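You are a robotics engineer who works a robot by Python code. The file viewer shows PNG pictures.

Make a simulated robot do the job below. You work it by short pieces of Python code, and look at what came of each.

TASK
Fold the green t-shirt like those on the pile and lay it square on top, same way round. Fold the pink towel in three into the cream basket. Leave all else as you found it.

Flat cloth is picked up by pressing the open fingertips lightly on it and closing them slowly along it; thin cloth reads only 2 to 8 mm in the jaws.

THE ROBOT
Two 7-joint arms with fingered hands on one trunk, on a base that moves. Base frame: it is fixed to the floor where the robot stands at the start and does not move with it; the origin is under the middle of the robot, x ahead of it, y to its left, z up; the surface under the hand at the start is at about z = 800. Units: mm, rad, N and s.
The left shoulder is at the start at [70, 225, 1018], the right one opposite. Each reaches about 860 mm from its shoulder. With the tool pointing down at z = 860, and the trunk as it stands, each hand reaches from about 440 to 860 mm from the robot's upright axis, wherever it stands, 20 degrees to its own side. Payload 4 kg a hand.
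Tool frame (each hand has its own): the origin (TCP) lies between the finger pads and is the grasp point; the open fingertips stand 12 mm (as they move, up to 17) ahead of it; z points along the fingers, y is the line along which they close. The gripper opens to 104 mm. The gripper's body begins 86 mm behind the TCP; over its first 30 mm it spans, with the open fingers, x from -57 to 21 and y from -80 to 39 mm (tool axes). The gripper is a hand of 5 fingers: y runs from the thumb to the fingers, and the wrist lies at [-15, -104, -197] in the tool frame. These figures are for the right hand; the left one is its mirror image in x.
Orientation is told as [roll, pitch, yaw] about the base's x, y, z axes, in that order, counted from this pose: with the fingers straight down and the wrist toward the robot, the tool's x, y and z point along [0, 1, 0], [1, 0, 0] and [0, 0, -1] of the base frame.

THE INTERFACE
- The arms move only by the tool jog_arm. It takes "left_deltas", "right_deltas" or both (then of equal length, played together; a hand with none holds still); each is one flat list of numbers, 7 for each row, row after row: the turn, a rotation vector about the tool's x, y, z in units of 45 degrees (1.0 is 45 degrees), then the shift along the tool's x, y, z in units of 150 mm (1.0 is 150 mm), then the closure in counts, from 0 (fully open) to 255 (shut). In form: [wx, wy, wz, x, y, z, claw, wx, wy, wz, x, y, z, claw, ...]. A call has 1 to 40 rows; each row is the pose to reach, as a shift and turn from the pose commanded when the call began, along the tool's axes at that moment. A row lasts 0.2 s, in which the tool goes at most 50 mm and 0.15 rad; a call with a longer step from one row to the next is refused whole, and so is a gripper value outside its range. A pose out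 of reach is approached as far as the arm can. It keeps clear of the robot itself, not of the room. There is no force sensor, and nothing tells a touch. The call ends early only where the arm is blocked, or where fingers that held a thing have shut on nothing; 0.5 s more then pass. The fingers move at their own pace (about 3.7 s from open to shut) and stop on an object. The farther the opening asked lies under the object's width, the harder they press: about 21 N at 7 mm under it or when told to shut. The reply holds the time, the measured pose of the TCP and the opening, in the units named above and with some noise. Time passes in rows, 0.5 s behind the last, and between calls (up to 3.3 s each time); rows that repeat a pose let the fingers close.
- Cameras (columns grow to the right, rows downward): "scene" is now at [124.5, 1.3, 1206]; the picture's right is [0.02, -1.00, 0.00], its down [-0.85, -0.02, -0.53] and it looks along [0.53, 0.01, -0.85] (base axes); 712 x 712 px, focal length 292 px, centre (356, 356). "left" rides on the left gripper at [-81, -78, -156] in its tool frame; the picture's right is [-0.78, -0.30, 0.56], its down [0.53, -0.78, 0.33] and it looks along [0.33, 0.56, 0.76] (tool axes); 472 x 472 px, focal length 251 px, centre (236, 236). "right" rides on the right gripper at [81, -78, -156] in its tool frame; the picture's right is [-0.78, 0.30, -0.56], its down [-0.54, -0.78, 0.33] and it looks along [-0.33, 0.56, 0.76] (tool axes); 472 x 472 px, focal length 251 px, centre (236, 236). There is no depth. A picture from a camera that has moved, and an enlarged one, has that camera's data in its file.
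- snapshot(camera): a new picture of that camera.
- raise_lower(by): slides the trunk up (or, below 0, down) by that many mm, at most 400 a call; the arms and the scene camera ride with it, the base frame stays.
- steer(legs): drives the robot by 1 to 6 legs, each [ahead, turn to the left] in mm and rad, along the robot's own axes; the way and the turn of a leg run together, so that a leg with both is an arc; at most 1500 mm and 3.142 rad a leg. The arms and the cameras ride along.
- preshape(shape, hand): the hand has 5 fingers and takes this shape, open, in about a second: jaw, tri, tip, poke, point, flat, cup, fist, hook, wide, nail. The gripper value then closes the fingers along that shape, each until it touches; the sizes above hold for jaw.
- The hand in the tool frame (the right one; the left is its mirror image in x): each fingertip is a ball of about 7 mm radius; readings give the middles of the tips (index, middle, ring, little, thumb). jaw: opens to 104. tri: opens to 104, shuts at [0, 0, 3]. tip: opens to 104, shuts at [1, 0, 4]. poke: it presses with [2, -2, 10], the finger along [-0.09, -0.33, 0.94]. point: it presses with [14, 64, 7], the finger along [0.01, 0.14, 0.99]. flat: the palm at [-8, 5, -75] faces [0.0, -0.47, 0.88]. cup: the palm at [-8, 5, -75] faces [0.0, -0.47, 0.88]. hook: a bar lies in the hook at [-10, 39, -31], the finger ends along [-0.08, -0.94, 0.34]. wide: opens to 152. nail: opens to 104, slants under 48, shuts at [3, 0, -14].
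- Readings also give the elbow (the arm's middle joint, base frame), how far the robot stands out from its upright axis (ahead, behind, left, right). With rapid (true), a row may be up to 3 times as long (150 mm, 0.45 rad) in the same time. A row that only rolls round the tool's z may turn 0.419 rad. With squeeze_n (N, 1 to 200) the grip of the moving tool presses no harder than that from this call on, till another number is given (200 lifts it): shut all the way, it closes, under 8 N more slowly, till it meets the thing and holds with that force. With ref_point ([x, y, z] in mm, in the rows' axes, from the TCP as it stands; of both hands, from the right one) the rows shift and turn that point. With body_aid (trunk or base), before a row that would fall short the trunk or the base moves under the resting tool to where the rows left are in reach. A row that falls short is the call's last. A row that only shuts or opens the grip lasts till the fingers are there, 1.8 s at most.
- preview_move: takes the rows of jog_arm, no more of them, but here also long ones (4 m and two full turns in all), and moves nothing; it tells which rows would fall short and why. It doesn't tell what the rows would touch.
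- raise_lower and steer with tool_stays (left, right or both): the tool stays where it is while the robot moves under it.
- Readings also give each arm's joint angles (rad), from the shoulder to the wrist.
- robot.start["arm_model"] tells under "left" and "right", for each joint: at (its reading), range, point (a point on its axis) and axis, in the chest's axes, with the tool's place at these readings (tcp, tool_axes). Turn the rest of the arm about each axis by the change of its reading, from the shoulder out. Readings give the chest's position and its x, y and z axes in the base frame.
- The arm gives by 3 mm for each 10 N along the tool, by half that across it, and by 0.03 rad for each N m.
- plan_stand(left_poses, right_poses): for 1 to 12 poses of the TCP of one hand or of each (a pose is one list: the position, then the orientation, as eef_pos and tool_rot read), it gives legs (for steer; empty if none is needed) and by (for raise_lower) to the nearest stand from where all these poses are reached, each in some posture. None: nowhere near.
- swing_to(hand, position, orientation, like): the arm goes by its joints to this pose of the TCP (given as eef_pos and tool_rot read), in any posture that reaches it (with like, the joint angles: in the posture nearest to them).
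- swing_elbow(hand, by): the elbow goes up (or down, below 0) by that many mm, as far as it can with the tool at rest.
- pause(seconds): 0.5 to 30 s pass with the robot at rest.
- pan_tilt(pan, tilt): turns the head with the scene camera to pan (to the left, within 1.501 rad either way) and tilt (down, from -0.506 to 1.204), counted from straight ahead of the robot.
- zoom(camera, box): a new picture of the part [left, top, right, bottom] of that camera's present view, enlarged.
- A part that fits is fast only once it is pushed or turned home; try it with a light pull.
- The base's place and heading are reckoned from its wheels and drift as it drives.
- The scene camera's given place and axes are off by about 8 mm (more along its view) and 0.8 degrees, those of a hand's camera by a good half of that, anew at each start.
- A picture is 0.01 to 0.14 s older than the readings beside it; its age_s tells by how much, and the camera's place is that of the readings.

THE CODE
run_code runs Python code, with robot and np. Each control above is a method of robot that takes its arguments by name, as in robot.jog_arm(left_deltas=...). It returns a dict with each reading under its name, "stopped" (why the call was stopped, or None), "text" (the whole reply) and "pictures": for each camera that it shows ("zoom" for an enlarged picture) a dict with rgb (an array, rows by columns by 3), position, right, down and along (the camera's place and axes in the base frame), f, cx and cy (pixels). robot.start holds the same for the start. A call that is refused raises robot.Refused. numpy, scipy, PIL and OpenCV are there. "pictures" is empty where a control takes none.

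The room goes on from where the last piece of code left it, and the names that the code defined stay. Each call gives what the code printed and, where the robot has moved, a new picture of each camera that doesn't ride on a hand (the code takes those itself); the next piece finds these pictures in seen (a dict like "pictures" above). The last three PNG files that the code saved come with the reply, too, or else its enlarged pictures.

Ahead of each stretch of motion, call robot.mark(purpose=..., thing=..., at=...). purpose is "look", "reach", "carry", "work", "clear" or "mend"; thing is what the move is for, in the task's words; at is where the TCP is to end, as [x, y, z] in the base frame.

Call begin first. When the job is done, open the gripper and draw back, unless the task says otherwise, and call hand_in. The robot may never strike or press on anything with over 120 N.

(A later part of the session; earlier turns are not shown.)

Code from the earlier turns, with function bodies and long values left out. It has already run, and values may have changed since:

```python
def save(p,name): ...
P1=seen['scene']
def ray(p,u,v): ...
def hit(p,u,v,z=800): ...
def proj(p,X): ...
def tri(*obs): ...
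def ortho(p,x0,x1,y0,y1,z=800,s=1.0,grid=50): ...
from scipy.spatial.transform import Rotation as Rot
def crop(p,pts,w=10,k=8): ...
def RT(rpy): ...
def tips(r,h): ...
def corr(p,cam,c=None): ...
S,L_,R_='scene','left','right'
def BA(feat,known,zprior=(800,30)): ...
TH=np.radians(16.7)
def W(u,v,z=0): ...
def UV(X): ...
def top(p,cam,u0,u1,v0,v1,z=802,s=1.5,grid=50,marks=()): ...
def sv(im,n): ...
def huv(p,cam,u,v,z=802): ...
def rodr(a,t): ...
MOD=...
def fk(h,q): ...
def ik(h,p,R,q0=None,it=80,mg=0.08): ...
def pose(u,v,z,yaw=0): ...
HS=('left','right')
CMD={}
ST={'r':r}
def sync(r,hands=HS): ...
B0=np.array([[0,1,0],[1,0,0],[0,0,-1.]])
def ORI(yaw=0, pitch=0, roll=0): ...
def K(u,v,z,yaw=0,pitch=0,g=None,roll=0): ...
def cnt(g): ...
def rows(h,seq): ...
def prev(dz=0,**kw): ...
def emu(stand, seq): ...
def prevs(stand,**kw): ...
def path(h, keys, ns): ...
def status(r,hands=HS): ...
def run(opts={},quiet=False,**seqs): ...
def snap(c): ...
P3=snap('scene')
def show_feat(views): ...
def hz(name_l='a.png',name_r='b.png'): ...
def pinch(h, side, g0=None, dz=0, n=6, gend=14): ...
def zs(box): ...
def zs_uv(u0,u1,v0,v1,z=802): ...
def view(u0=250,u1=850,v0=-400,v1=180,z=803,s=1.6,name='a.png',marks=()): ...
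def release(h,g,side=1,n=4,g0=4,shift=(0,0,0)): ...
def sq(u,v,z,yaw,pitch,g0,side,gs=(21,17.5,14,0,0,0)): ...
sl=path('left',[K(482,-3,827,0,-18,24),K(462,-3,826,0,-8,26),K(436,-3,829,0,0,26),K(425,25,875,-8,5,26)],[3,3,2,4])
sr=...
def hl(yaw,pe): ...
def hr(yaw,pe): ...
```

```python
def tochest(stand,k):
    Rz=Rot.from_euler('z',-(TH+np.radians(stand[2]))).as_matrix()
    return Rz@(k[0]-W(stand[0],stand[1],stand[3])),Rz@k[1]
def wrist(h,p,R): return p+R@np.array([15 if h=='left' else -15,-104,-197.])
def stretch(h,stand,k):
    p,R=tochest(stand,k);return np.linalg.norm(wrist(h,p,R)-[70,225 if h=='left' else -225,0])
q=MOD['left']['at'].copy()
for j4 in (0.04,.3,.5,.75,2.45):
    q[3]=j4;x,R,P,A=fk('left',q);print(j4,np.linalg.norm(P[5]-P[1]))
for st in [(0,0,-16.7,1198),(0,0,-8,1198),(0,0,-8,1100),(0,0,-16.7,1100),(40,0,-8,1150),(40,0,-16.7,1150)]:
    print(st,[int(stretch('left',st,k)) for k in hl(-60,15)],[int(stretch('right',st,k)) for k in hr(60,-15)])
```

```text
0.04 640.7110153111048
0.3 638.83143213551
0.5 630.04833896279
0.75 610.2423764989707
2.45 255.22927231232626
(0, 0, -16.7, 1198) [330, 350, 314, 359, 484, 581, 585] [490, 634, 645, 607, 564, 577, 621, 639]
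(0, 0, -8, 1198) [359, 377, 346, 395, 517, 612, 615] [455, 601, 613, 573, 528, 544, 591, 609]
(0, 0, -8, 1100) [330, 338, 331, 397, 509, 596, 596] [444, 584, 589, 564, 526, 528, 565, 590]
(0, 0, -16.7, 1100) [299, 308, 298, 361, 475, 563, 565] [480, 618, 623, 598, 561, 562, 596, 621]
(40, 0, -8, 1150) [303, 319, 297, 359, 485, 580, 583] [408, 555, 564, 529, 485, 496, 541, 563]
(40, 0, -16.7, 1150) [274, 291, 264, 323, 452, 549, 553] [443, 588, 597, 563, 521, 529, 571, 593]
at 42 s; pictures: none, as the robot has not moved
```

```python
print('table left edge',huv(P3,S,65,257,800),huv(P3,S,0,391,800),huv(P1,S,290,233,800))
print('tile top line left wall / back wall',[huv(P1,S,*uv,z=zz) for uv in [(0,77),(207,73),(700,82)] for zz in (1300,1400)])
for uv in [(210,72),(262,243),(40,77),(400,76)]:
    o,d=ray(corr(P1,S),*uv);o=UV(o);d=UV(d);t=(925-o[0])/d[0];print(uv,o+t*d)
r=ST['r'];q0=np.array(r['right_joint angles'])
def simswing(st,k,q0):
    p,R=tochest(st,k)
    qs=q0.copy();qs[4]+=np.pi;qs[5]*=-1;qs[6]+=np.pi
    q1,e=ik('right',p,R,qs);print('target q',np.round(q1,2).tolist(),e)
    for t in np.linspace(0,1,9):
        x,Rx,P,A=fk('right',q0+(q1-q0)*t)
        Rz=Rot.from_euler('z',TH+np.radians(st[2])).as_matrix();print(UV(Rz@x+W(st[0],st[1],st[3])),UV(Rz@Rx[:,2]))
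    return q1
q1=simswing((0,0,-16.7,1198),K(590,-20,920,50),q0)
```

```text
table left edge [923.5 673.9 800. ] [498.8 682.2 800. ] [925.1 681.7 800. ]
tile top line left wall / back wall [array([-1176.6, -3236.1,  1300. ]), array([-2837. , -7402.2,  1400. ]), array([-2482.6, -2772. ,  1300. ]), array([-5815.3, -6343.9,  1400. ]), array([-2657.2,   702.8,  1300. ]), array([-6213.5,  1580.5,  1400. ])]
(210, 72) [ 925.   868.  1199.8]
(262, 243) [925.  823.6 735.5]
(40, 77) [ 925.  1737.  1177.7]
(400, 76) [ 925.   320.4 1199.4]
target q [1.38, 0.06, -1.53, 1.19, 1.4, -0.88, -0.04] 0.4489359652206438
[ 514.3 -289.8  881.6] [-0.1 -0.  -1. ]
[ 517.4 -165.8  919.4] [-0.2  0.6 -0.8]
[544.2 -83.9 998.7] [-0.1  1.  -0.2]
[ 597.7  -57.  1075.6] [0.2 0.9 0.3]
[ 662.   -71.9 1109.9] [0.6 0.6 0.5]
[ 710.   -97.8 1086.6] [1.  0.1 0.3]
[ 716.7 -104.2 1022. ] [ 0.9 -0.2 -0.3]
[673.1 -76.3 953.7] [ 0.6 -0.2 -0.8]
[589.7 -19.9 920.1] [ 0.  0. -1.]
at 42 s; pictures: none, as the robot has not moved
```

```python
def rpy(R): return [float(x) for x in Rot.from_matrix(R@B0.T).as_euler('xyz')]
kR=K(600,60,940,63)
q1=simswing((0,0,-16.7,1198),kR,q0)
robot.mark(purpose='reach',thing='green t-shirt, shoulders',at=[float(x) for x in W(462,95,810)])
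r=run(left=path('left',[K(445,75,925,-38,3,24),K(455,112,940,-65,0,24)],[4,4]))
try:
    r=robot.swing_to(hand='right',position=[float(x) for x in kR[0]],orientation=rpy(kR[1]),like=[float(x) for x in q1])
    print(r['stopped'],r['time_s']);sync(r,['right']);status(r)
except robot.Refused as e: print('refused',e)
```

```text
target q [1.39, -0.21, -1.46, 0.85, 1.58, -0.96, -0.42] 0.0874954354691529
[ 514.3 -289.8  881.6] [-0.1 -0.  -1. ]
[ 529.1 -158.3  923.4] [-0.2  0.6 -0.8]
[ 567.9  -70.4 1010.1] [-0.1  1.  -0.2]
[ 632.2  -41.3 1093.6] [0.2 0.9 0.3]
[ 704.   -55.5 1129.6] [0.6 0.5 0.6]
[ 753.8  -76.9 1101.9] [0.9 0.1 0.3]
[ 755.   -70.2 1030.8] [ 0.9 -0.2 -0.2]
[698.9 -20.3 961.9] [ 0.6 -0.2 -0.8]
[599.9  60.  940. ] [ 0.  0. -1.]
left uvz [455.6 111.6 941.5] err [ 0.6 -0.4  1.5] rot err deg [-0.1 -0.3 -0.1] gap 24.6
   tips [458.3  92.3 938.1] [473.5  99.2 937.8] [489.6 104.9 941.1] [447.1 130.  938.9] q [1.51, 1.43, -1.74, 2.3, 1.38, -0.76, 0.05]
None 49.6
left uvz [455.4 111.6 940.6] err [ 0.4 -0.4  0.6] rot err deg [-0.1 -0.3  0. ] gap 24.6
   tips [458.2  92.4 937.2] [473.3  99.2 936.9] [489.4 105.  940.2] [446.9 130.1 938. ] q [1.51, 1.43, -1.74, 2.3, 1.37, -0.76, 0.06]
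right uvz [600.3  60.5 940. ] err [0. 0. 0.] rot err deg [0. 0. 0.] gap 24.4
   tips [603.8  81.4 937. ] [618.8  73.5 936.1] [634.7  66.4 939.8] [590.8  41.3 937.3] q [1.37, -0.22, -1.43, 0.85, 1.55, -0.98, -0.42]
at 50 s; pictures: scene
```

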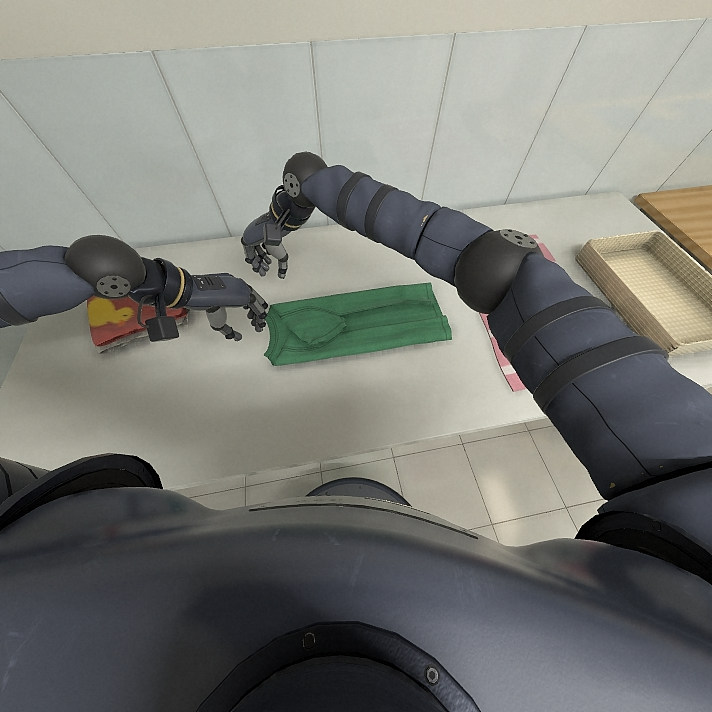

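```python
p=view(400,700,-370,160,s=2,z=806)
La=snap('left');Ra=snap('right')
sv(np.hstack([top(La,L_,420,660,-20,150,z=805,s=3),top(Ra,R_,420,660,-20,150,z=805,s=3)]),'b.png')
HL=[K(462,95,850,-65),K(462,95,810,-65),K(464,55,895,-68,2),K(464,-70,950,-75,8),K(464,-220,895,-82,14),K(464,-315,830,-88,18),K(464,-375,835,-88,5)]
HR=[K(615,94,850,63),K(615,94,810,63),K(613,55,895,64,-2),K(613,-70,950,68,-6),K(613,-220,895,72,-10),K(613,-315,830,75,-12),K(613,-375,835,75,0)]
for st in [(0,0,-16.7,1113),(0,0,-16.7,1080),(35,-10,-16.7,1113)]:
    print(st,prevs(st,left=HL,right=HR),[int(stretch('left',st,k)) for k in HL],[int(stretch('right',st,k)) for k in HR])
```

```text
(0, 0, -16.7, 1113) right hand would fall short: row 1, 2, 7 (row 1: the arm would meet the robot's body; short by 5.0 mm and 0.0 rad; no clear posture reaches the last pose from here; it does with the base 100.0 mm ahead and 0.0 to the left; it does with the tool turned by [0.017, -0.524, 0.0] rad about the base axes) [307, 318, 313, 380, 495, 588, 597] [626, 631, 604, 580, 596, 638, 650]
(0, 0, -16.7, 1080) right hand would fall short: row 2, 7 (row 2: the arm would meet the robot's body; short by 34.0 mm and 0.0 rad; no clear posture reaches the last pose from here; it does with the base 100.0 mm ahead and 0.0 to the left; it does with the tool turned by [0.017, -0.524, 0.0] rad about the base axes) [301, 308, 313, 385, 496, 585, 594] [623, 627, 604, 582, 594, 633, 647]
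(35, -10, -16.7, 1113) every row is in reach [273, 285, 277, 345, 464, 560, 570] [598, 603, 574, 546, 559, 602, 615]
at 50 s; pictures: scene, a.png, b.png
```

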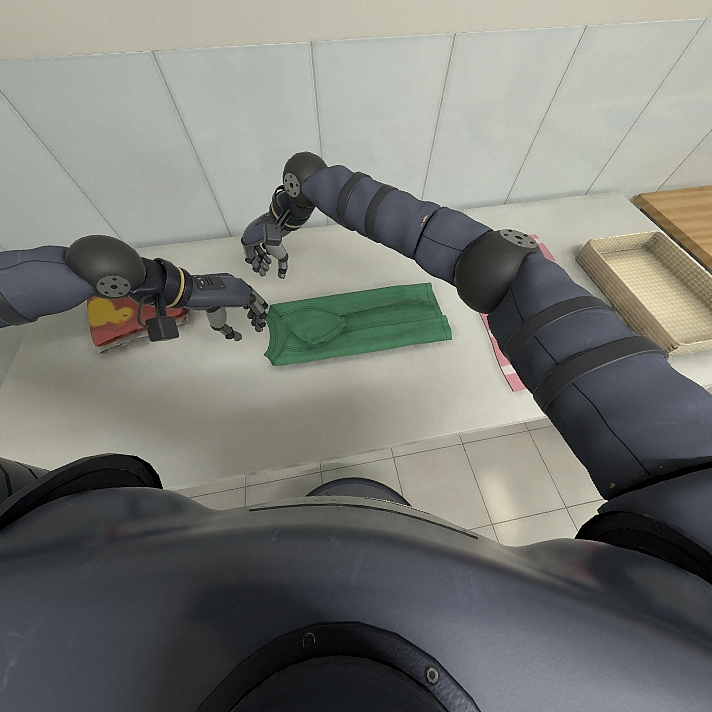

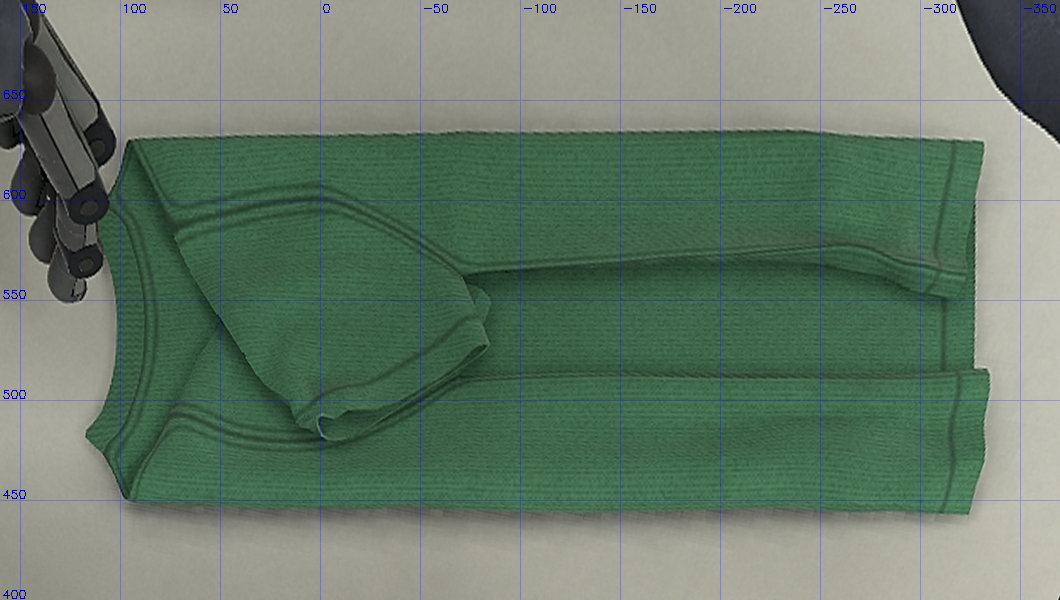

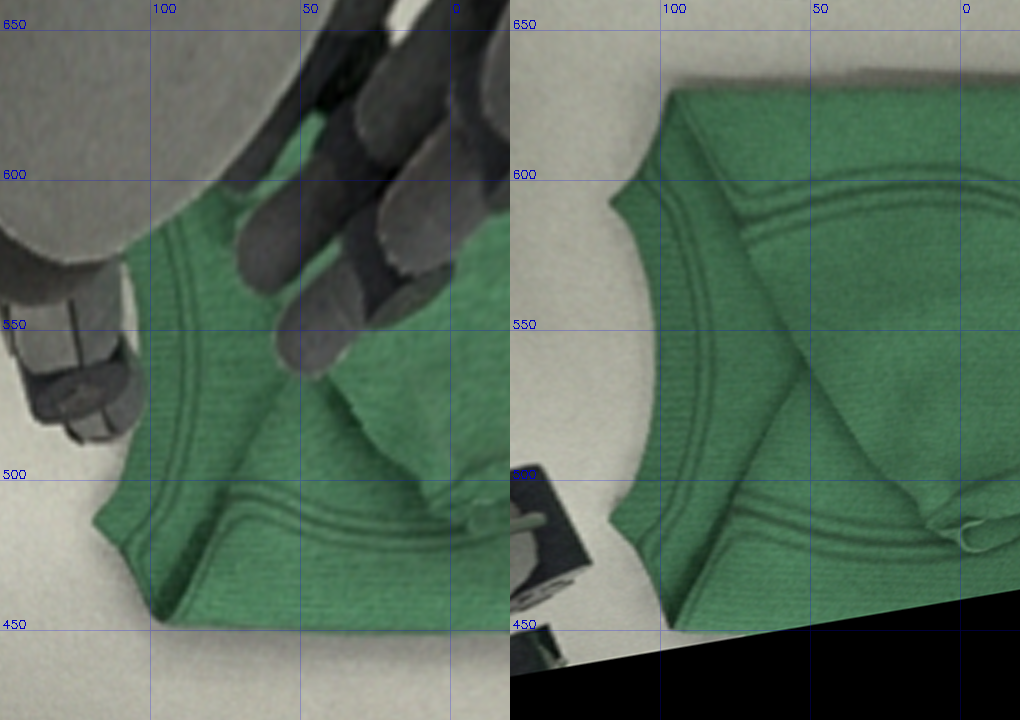

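```python
r=robot.steer(legs=[[36,0]],tool_stays='both');print(r['stopped'],r['robot x, y, heading'])
r=robot.raise_lower(by=-85);print(r['stopped'],r['chest position']);sync(r)
for h in HS: CMD[h][2]=24
r=run(left=path('left',[K(463,97,835,-65,0,26)],[3]),right=path('right',[K(615,93,835,63,0,26)],[3]))
La=snap('left');Ra=snap('right')
sv(np.hstack([top(La,L_,420,660,-20,150,z=805,s=3),top(Ra,R_,420,660,-20,150,z=805,s=3)]),'b.png')
```

```text
None [33.6, 0.7, 0.001]
None [34.6, -0.1, 1113.1]
left uvz [462.7  97.4 834. ] err [-0.3  0.4 -1. ] rot err deg [-0.1 -0.2 -0. ] gap 26.0
   tips [466.2  76.4 830.3] [480.8  83.6 830. ] [497.3  90.3 834. ] [453.5 116.6 831.4] q [1.48, 1.44, -1.8, 2.37, 1.22, -0.71, 0.18]
right uvz [614.5  93.2 834.1] err [-0.5  0.2 -0.9] rot err deg [0.  0.  0.1] gap 24.6
   tips [617.9 114.2 831.1] [633.  106.2 830.2] [648.9  99.1 833.9] [605.1  73.9 831.4] q [1.33, -0.29, -1.46, 0.85, 1.48, -0.94, -0.33]
at 54 s; pictures: scene, b.png
```

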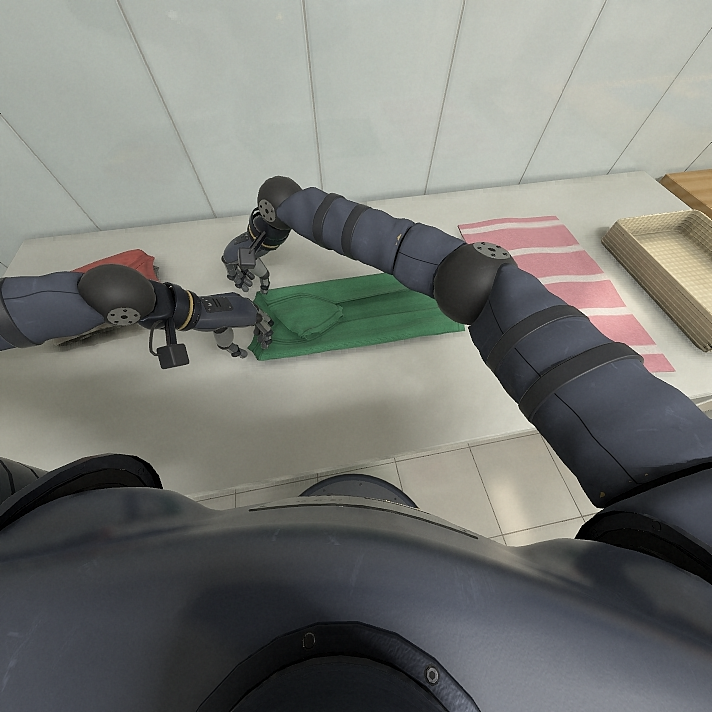

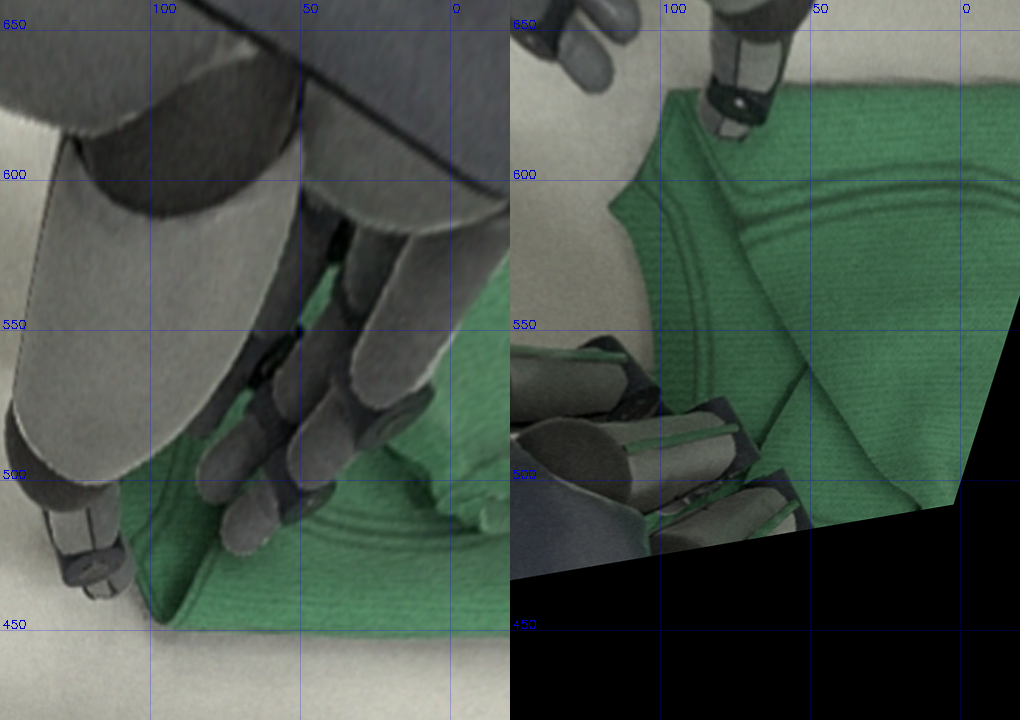

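```python
sl=path('left',[K(465,94,818,-65,-3,26),K(465,94,809.5,-65,-3,26)],[2,2])+sq(465,94,809.5,-65,-3,26,1,gs=(22,18,14,0,0,0))[1:]
sr=path('right',[K(615,92,818,63,2,26),K(615,92,809.5,63,2,26)],[2,2])+sq(615,92,809.5,63,2,26,-1,gs=(22,18,14,0,0,0))[1:]
r=run(left=sl,right=sr);hz()
```

```text
left uvz [469.7  84.2 812.1] err [ 0.3 -0.3  2.6] rot err deg [-0.2 -0.1 -0. ] gap 7.8
   tips [467.2  74.6 810.3] [481.4  82.2 810.4] [497.6  89.8 812.6] [470.3  83.1 813.5] q [1.4, 1.4, -1.83, 2.32, 1.1, -0.6, 0.23]
right uvz [609.8  82.8 811.9] err [-0.4  0.1  2.4] rot err deg [ 0.3  0.2 -0. ] gap 7.4
   tips [607.   90.5 809.2] [622.9  85.6 809.7] [638.1  75.4 811.9] [612.   84.8 814.7] q [1.3, -0.28, -1.47, 0.84, 1.46, -0.94, -0.35]
at 57 s; pictures: scene, a.png, b.png
```

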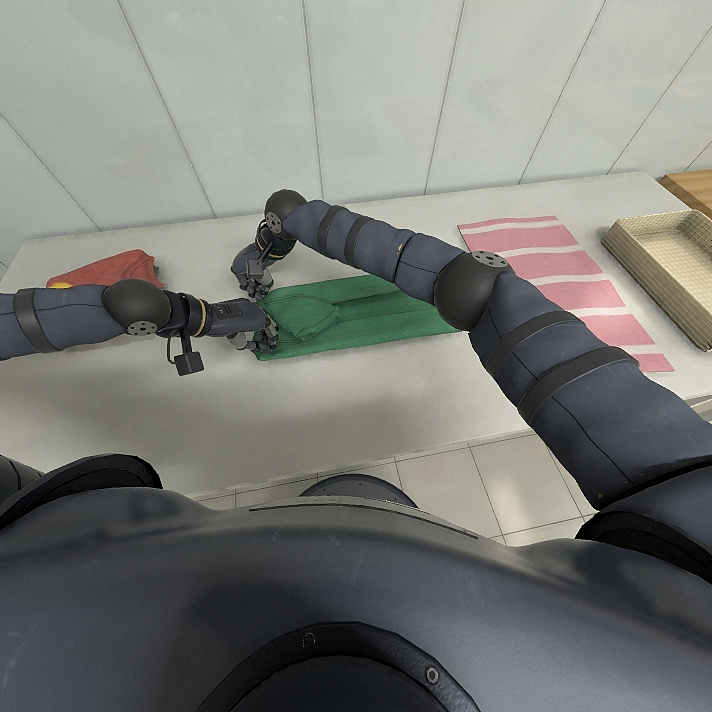

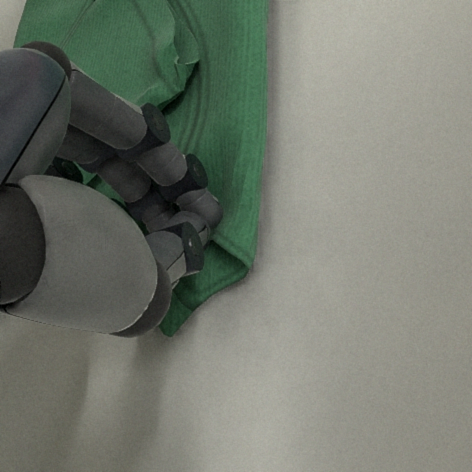

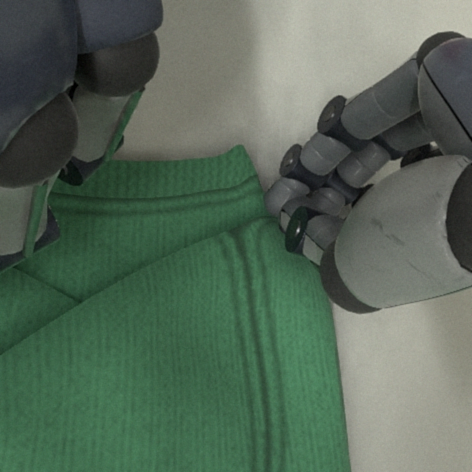

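```python
robot.mark(purpose='work',thing='green t-shirt, fold in half',at=[float(x) for x in W(468,-305,835)])
r=run(left=path('left',[K(469.4,83,830,-65,-2),K(469,72,865,-66,0)],[3,3]),right=path('right',[K(610,81,830,63,1),K(610,70,865,63,0)],[3,3]))
save(snap('left'),'a.png');save(snap('right'),'b.png');save(zs([200,240,360,400]),'c.png')
```

```text
left uvz [469.3  79.6 842.3] err [  0.3   7.6 -22.7] rot err deg [-0.7 -0.8  0.6] gap 0.0
   tips [465.1  74.  838.8] [480.7  81.7 838.8] [496.4  87.9 842.6] [467.2  85.5 838.3] q [1.47, 1.38, -1.77, 2.35, 1.21, -0.73, 0.22]
right uvz [609.4  77.3 842.7] err [ -0.6   7.3 -22.3] rot err deg [-0.8  0.1 -0. ] gap 0.0
   tips [602.3  82.1 840.2] [620.7  77.2 839.6] [635.   65.6 842.5] [611.8  80.1 844.3] q [1.35, -0.23, -1.47, 0.93, 1.48, -0.96, -0.3]
STOPPED stopped in row 5 (left hand): the held thing left the tool; the commanded pose is now the measured one
at 58 s; pictures: scene, a.png, b.png, c.png
```

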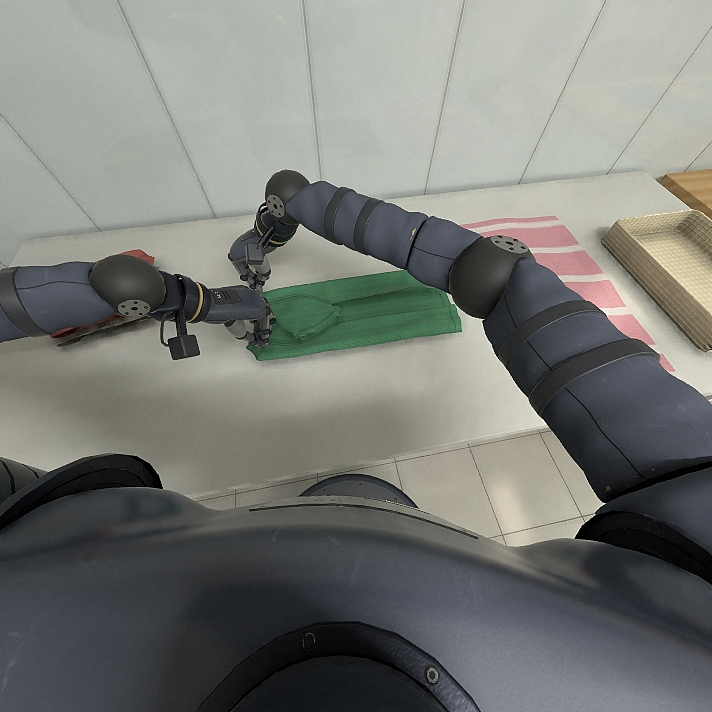

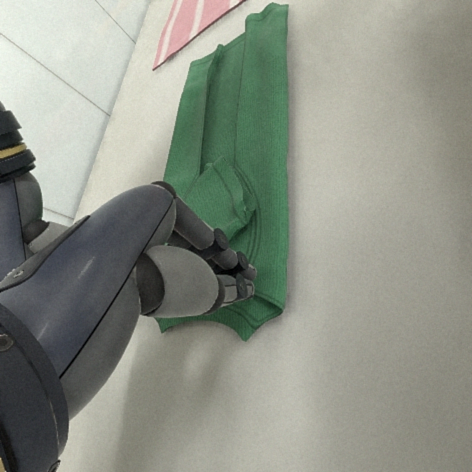

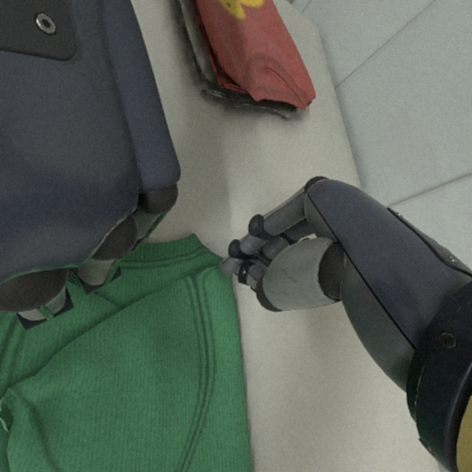

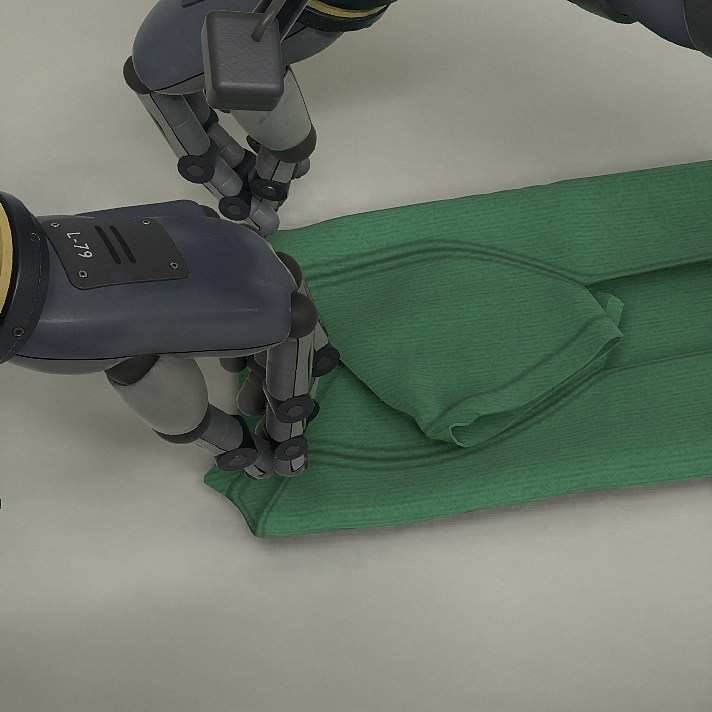

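```python
save(robot.zoom(camera='right',box=[160,200,300,340])['pictures']['zoom'],'a.png')
La=robot.zoom(camera='left',box=[150,210,310,370])['pictures']['zoom'];save(La,'b.png')
sv(np.hstack([top(snap('left'),L_,420,660,-20,150,z=805,s=3),top(snap('right'),R_,420,660,-20,150,z=805,s=3)]),'c.png')
```

```text
at 61 s; pictures: a.png, b.png, c.png
```

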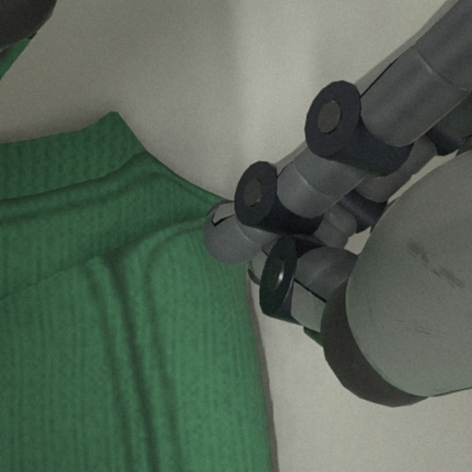

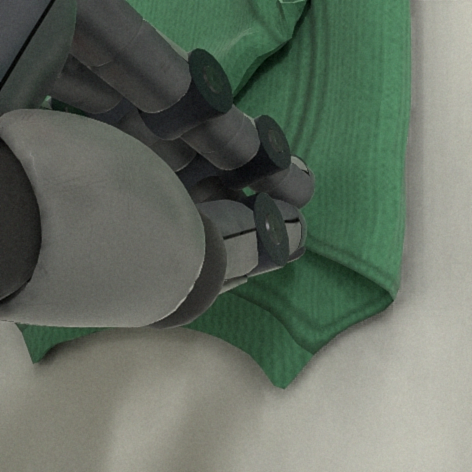

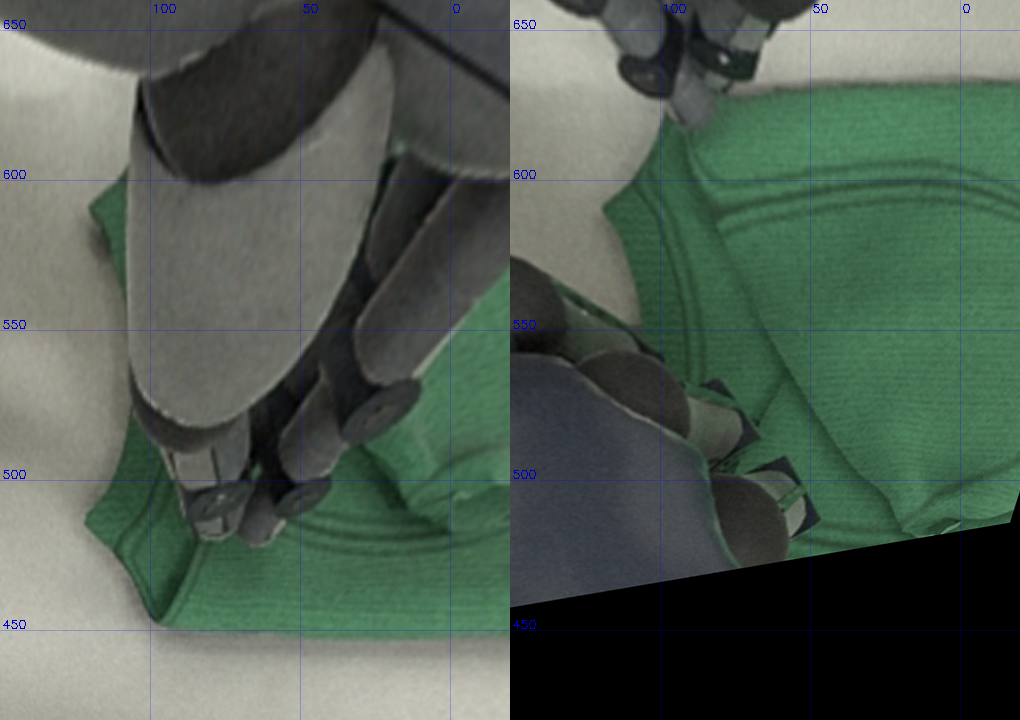

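```python
robot.mark(purpose='mend',thing='green t-shirt, shoulders',at=[float(x) for x in W(474,82,809)])
sl=path('left',[K(474,82,836,-74,-2,36),K(474,82,820,-76,-2,36),K(474,82,809,-76,-2,36)],[5,2,2])
sr=path('right',[K(600,82,836,68,0,36),K(599,82,820,68,1,36),K(599,82,809,68,1,36)],[5,2,2])
r=run(left=sl,right=sr);hz()
```

```text
left uvz [474.   81.  813.6] err [-0.  -1.   4.6] rot err deg [-0.3 -0.5  0.3] gap 35.6
   tips [474.2  56.2 810.9] [490.9  59.8 810.5] [507.5  63.9 815.1] [466.6 106.  809.8] q [1.41, 1.36, -1.8, 2.24, 1.41, -0.61, -0.18]
right uvz [598.4  81.7 814.3] err [-0.6 -0.3  5.3] rot err deg [ 0.  -0.2 -0.1] gap 35.6
   tips [602.1 106.5 810.4] [618.3 101.2 810.2] [634.   95.  812.7] [589.7  57.1 811.2] q [1.33, -0.25, -1.53, 0.9, 1.56, -0.92, -0.42]
at 63 s; pictures: scene, a.png, b.png
```

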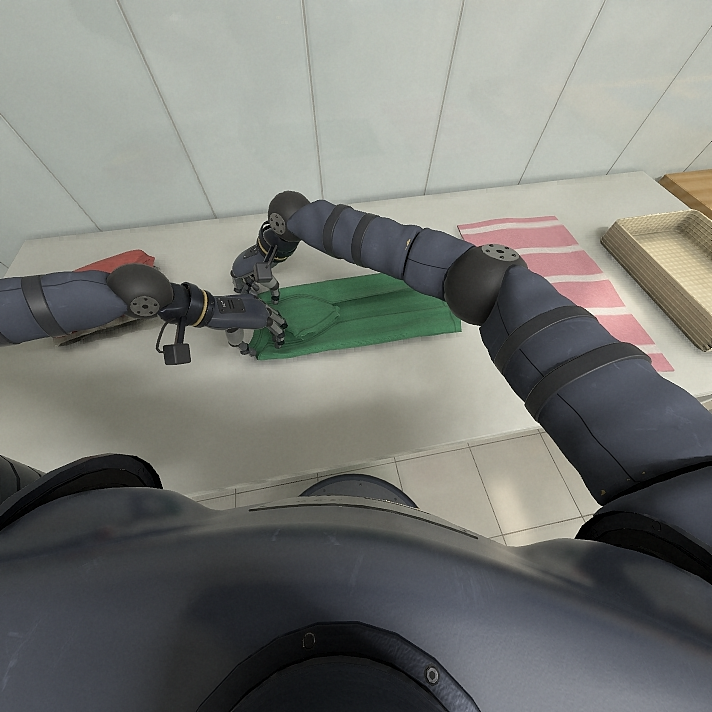

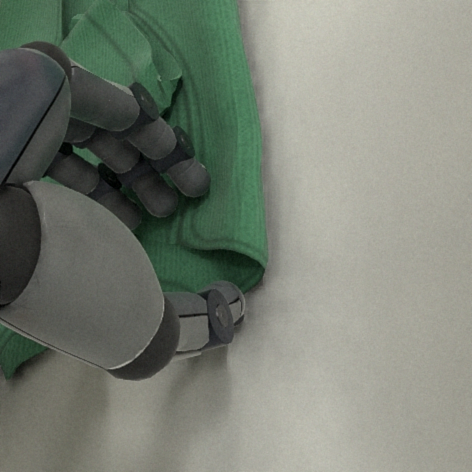

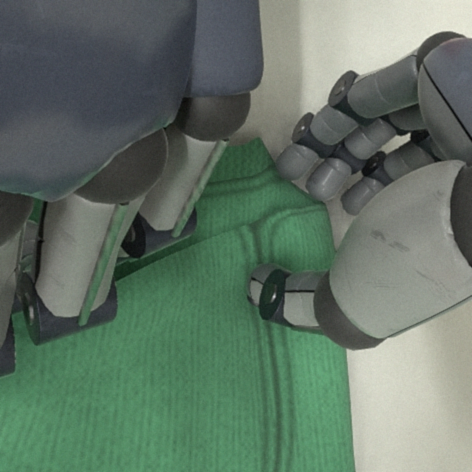

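```python
gs=(32,28,24,20,16,12.5,0,0,0)
r=run(left=sq(474,82,809,-76,-2,36,.7,gs)[1:],right=sq(599,82,809,68,1,36,-.7,gs)[1:]);hz()
print(r['left_fingertips'],r['right_fingertips'])
```

```text
left uvz [477.1  70.7 814. ] err [ 0.5 -0.8  5. ] rot err deg [-0.3 -0.5  0.2] gap 9.7
   tips [473.9  57.9 810.5] [490.3  63.2 811.3] [506.   71.1 814.4] [475.5  72.2 815.7] q [1.41, 1.32, -1.79, 2.23, 1.39, -0.62, -0.13]
right uvz [594.7  73.3 812.9] err [-0.2  1.3  3.9] rot err deg [ 0.4  0.1 -0.1] gap 8.1
   tips [592.   85.9 808.2] [608.9  78.6 810.4] [623.1  69.3 813.2] [592.9  73.7 813.6] q [1.32, -0.21, -1.52, 0.95, 1.56, -0.91, -0.4]
[[-6.3, 11.4, 4.0], [10.9, 10.3, 3.2], [28.1, 6.7, 0.0], [42.0, 9.0, -12.0], [-1.2, -1.8, -1.8]] [[7.3, 10.7, 4.6], [-11.1, 10.3, 2.4], [-27.8, 7.0, -0.4], [-42.9, 9.6, -12.0], [1.9, -0.3, -0.7]]
at 65 s; pictures: scene, a.png, b.png
```

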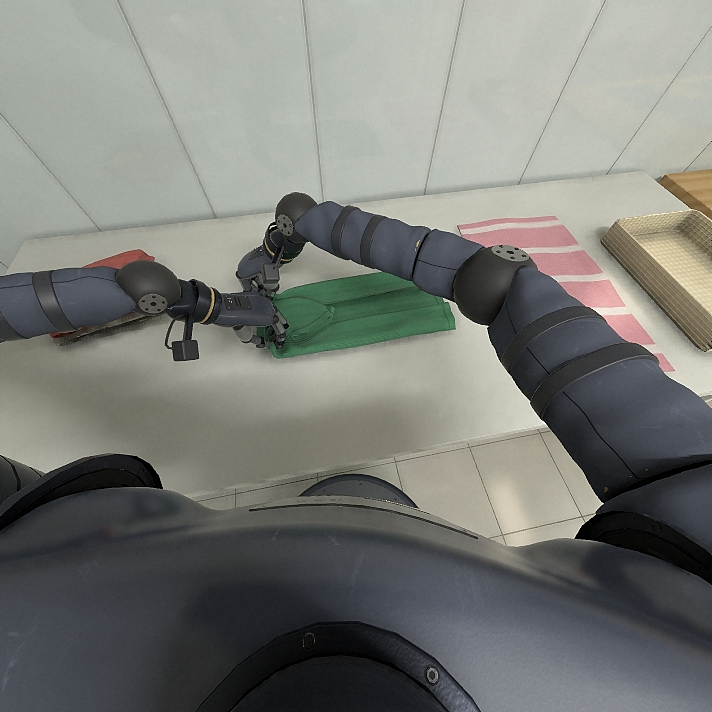

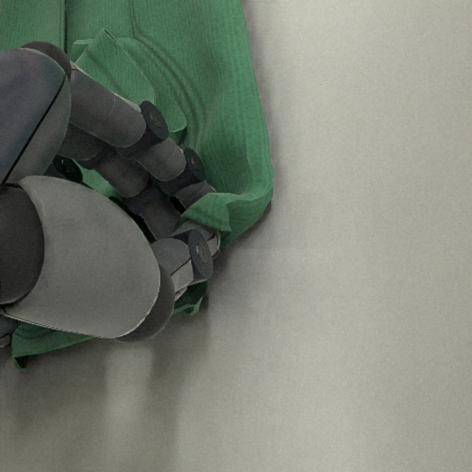

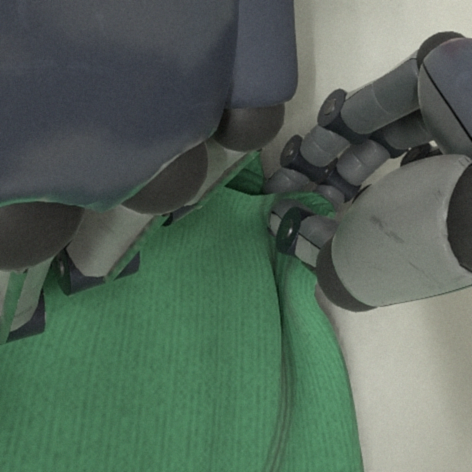

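```python
robot.mark(purpose='work',thing='green t-shirt, fold in half',at=[float(x) for x in W(475,-280,835)])
r=run(left=path('left',[K(476.6,70,830,-76,-2),K(476,54,875,-76,0)],[3,4]),right=path('right',[K(595,70.5,830,68,1),K(595,54.5,875,68,0)],[3,4]))
save(snap('left'),'a.png');save(snap('right'),'b.png');p=view(400,700,-370,160,s=2,z=806,name='c.png')
```

```text
left uvz [475.2  53.4 875.1] err [-0.8 -0.6  0.1] rot err deg [-0.1 -0.1  0.2] gap 5.3
   tips [471.   39.1 870.1] [487.8  46.  871.1] [503.4  54.9 875. ] [472.8  55.  875.1] q [1.53, 1.28, -1.68, 2.28, 1.48, -0.82, -0.03]
right uvz [595.1  53.5 875.1] err [ 0.1 -1.   0.1] rot err deg [ 0.1  0.2 -0.1] gap 0.9
   tips [595.3  66.1 869.5] [608.8  55.4 870.4] [622.4  45.2 874.4] [594.1  54.1 875.2] q [1.42, -0.13, -1.48, 1.07, 1.6, -0.98, -0.35]
at 67 s; pictures: scene, a.png, b.png, c.png
```

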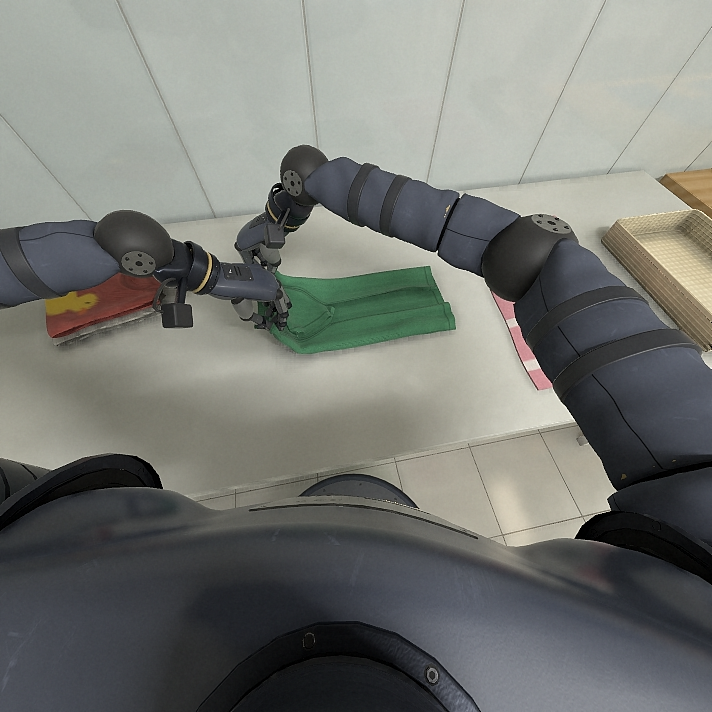

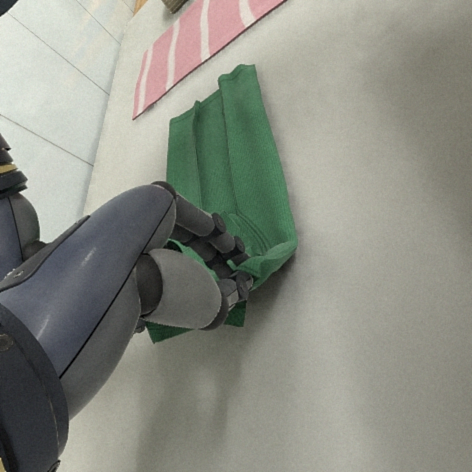

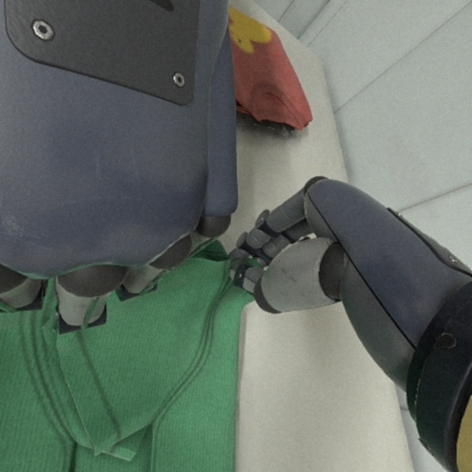

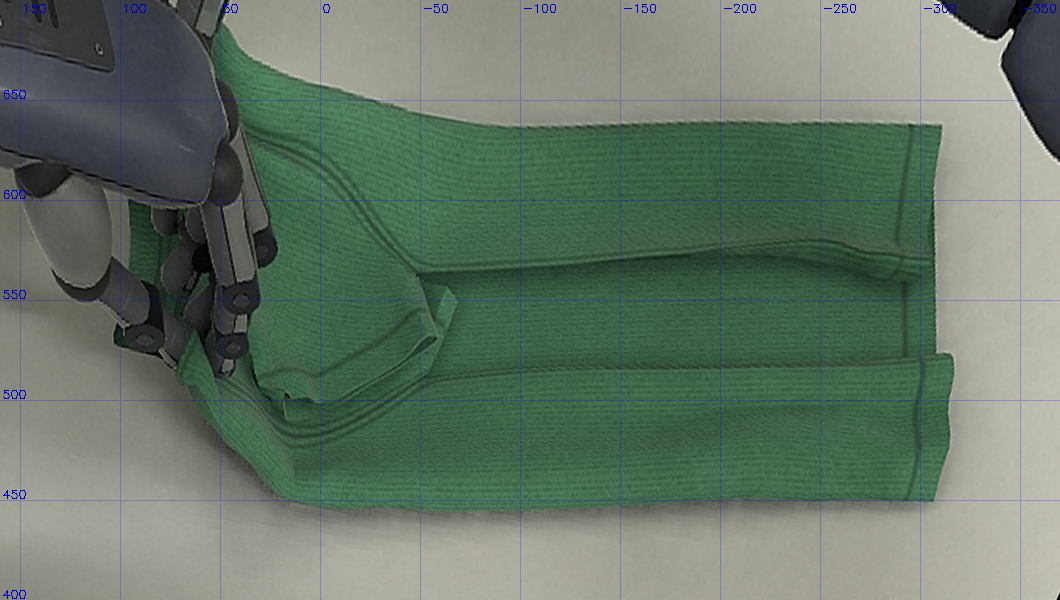

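```python
sl=path('left',[K(477,8,920,-80,4),K(478,-80,945,-86,12),K(479,-168,916,-92,20),K(480,-222,868,-96,28),K(480,-243,845,-98,32)],[3,3,3,3,2])
sr=path('right',[K(596,8,920,71,-4),K(597,-80,945,75,-10),K(598,-168,916,79,-18),K(599,-222,868,82,-24),K(599,-243,845,84,-27)],[3,3,3,3,2])
r=run(left=sl,right=sr)
save(snap('left'),'a.png');save(snap('right'),'b.png');p=view(400,700,-370,0,s=2.5,z=812,name='c.png')
```

```text
left uvz [ 480.2 -243.6  844.5] err [ 0.2 -0.6 -0.5] rot err deg [0.1 0.1 0.2] gap 5.3
   tips [ 471.5 -250.6  833.5] [ 489.6 -251.4  835.7] [ 507.  -251.9  841.4] [ 478.5 -241.5  845.6] q [1.55, -0.09, -1.7, 1.17, 1.62, -1.36, -0.17]
right uvz [ 599.  -243.5  844.8] err [-0.  -0.5 -0.2] rot err deg [-0.   0.1 -0. ] gap 0.7
   tips [ 595.9 -230.   845.2] [ 611.  -237.1  844.2] [ 627.7 -244.6  847. ] [ 597.4 -243.2  844.4] q [1.15, 0.37, -1.07, 0.81, 2.17, -1.41, -1.53]
at 71 s; pictures: scene, a.png, b.png, c.png
```

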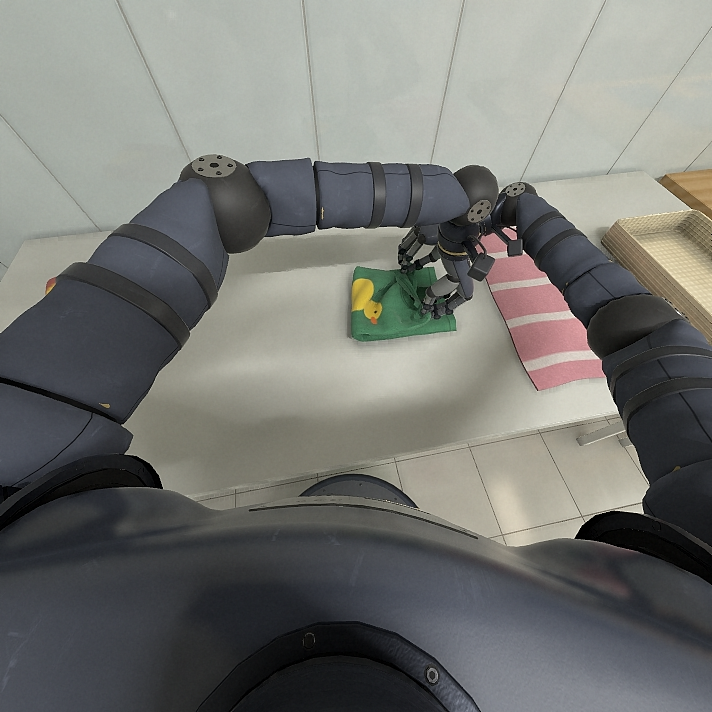

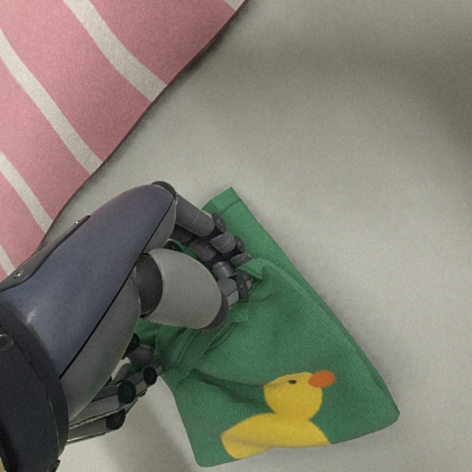

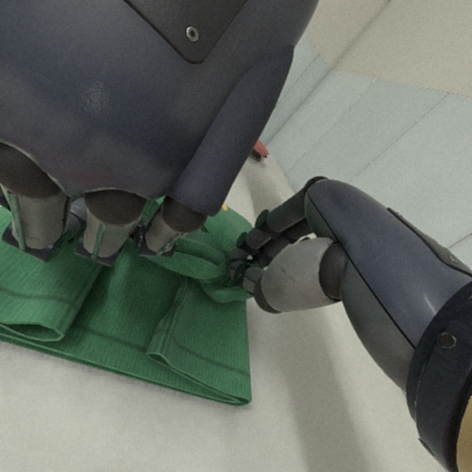

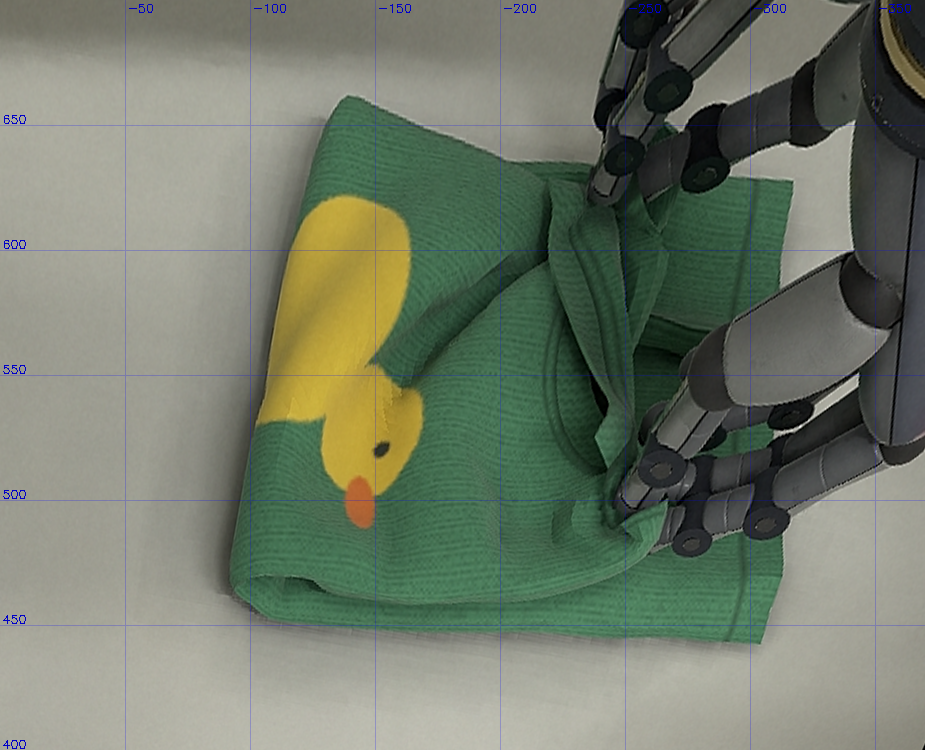

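```python
Zs=zs([335,245,465,355]);save(Zs,'a.png')
Zl=robot.zoom(camera='left',box=[130,200,410,472])['pictures']['zoom'];save(Zl,'b.png')
Zr=robot.zoom(camera='right',box=[100,170,300,370])['pictures']['zoom'];save(Zr,'c.png')
print(Zs['rgb'].shape,Zl['rgb'].shape)
```

```text
(712, 712, 3) (472, 472, 3)
at 71 s; pictures: a.png, b.png, c.png
```

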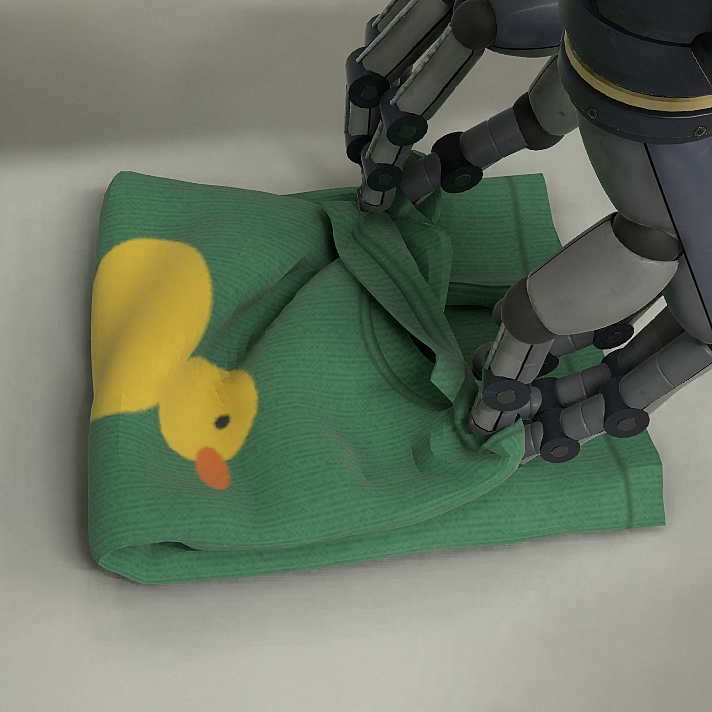

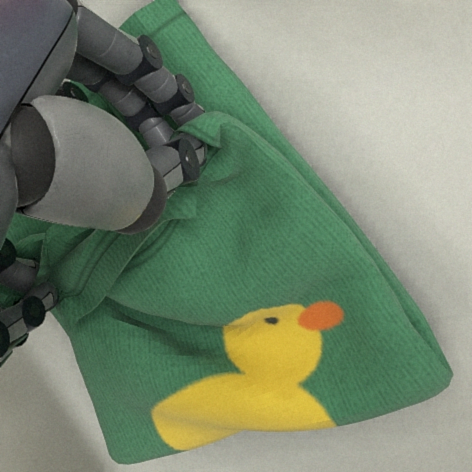

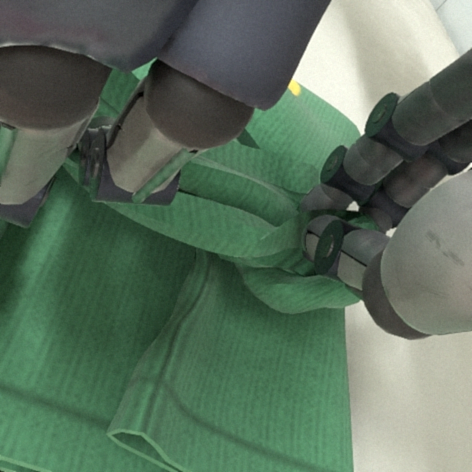

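```python
def T2(*o):
    X,e=tri(*[(corr(p,c),u,v) for p,c,u,v in o]);return UV(X),e
print('far corner',T2((Zs,S,120,174),(Zl,L_,118,461)))
print('near corner',T2((Zs,S,99,555),(Zl,L_,450,376)))
print('eye',T2((Zs,S,222,422),(Zl,L_,271,321)))
print('tail',T2((Zs,S,185,243),(Zl,L_,152,411)))
print('neck near pt',T2((Zs,S,415,468),(Zl,L_,197,215)))
print('neck far pt',T2((Zs,S,325,203),(Zl,L_,75,322)))
```

```text
far corner (array([ 636.8, -134. ,  835.3]), [0.8, 0.8])
near corner (array([462.8, -93.2, 820.9]), [0.9, 0.9])
eye (array([ 515.3, -150.4,  820.2]), [1.2, 1.2])
tail (array([ 590.1, -151.2,  840. ]), [1.2, 1.2])
neck near pt (array([ 496.4, -216.7,  819.4]), [13.9, 13.9])
neck far pt (array([ 596.9, -209.6,  841.7]), [0.8, 0.8])
at 71 s; pictures: none, as the robot has not moved
```

```python
robot.mark(purpose='mend',thing='green t-shirt, skewed half fold',at=[float(x) for x in W(478,5,875)])
sl=path('left',[K(480,-205,878,-94,24),K(479,-130,912,-88,15),K(478,-55,910,-82,7),K(477,5,878,-78,3)],[3,3,3,3])
sr=path('right',[K(599,-205,878,80,-20),K(598,-130,912,76,-13),K(597,-55,910,72,-6),K(596,5,878,70,-3)],[3,3,3,3])
r=run(left=sl,right=sr)
save(snap('left'),'a.png');save(snap('right'),'b.png');p=view(400,700,-370,100,s=2,z=806,name='c.png')
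```

```text
left uvz [476.5   5.4 877.7] err [-0.5  0.4 -0.3] rot err deg [ 0.4 -0.  -0. ] gap 5.1
   tips [471.6  -8.4 871.9] [488.7  -2.2 873.2] [504.7   5.8 877.4] [474.    5.3 877.1] q [1.37, 1.07, -1.46, 2.22, 1.4, -0.99, 0.09]
right uvz [596.    5.7 878. ] err [-0.   0.7  0. ] rot err deg [ 0.1 -0.3  0.1] gap 0.9
   tips [595.9  18.6 873. ] [608.9   8.1 874.4] [623.8  -1.6 879.4] [594.4   6.2 877.6] q [1.4, 0.02, -1.44, 1.18, 1.64, -0.97, -0.45]
at 75 s; pictures: scene, a.png, b.png, c.png
```

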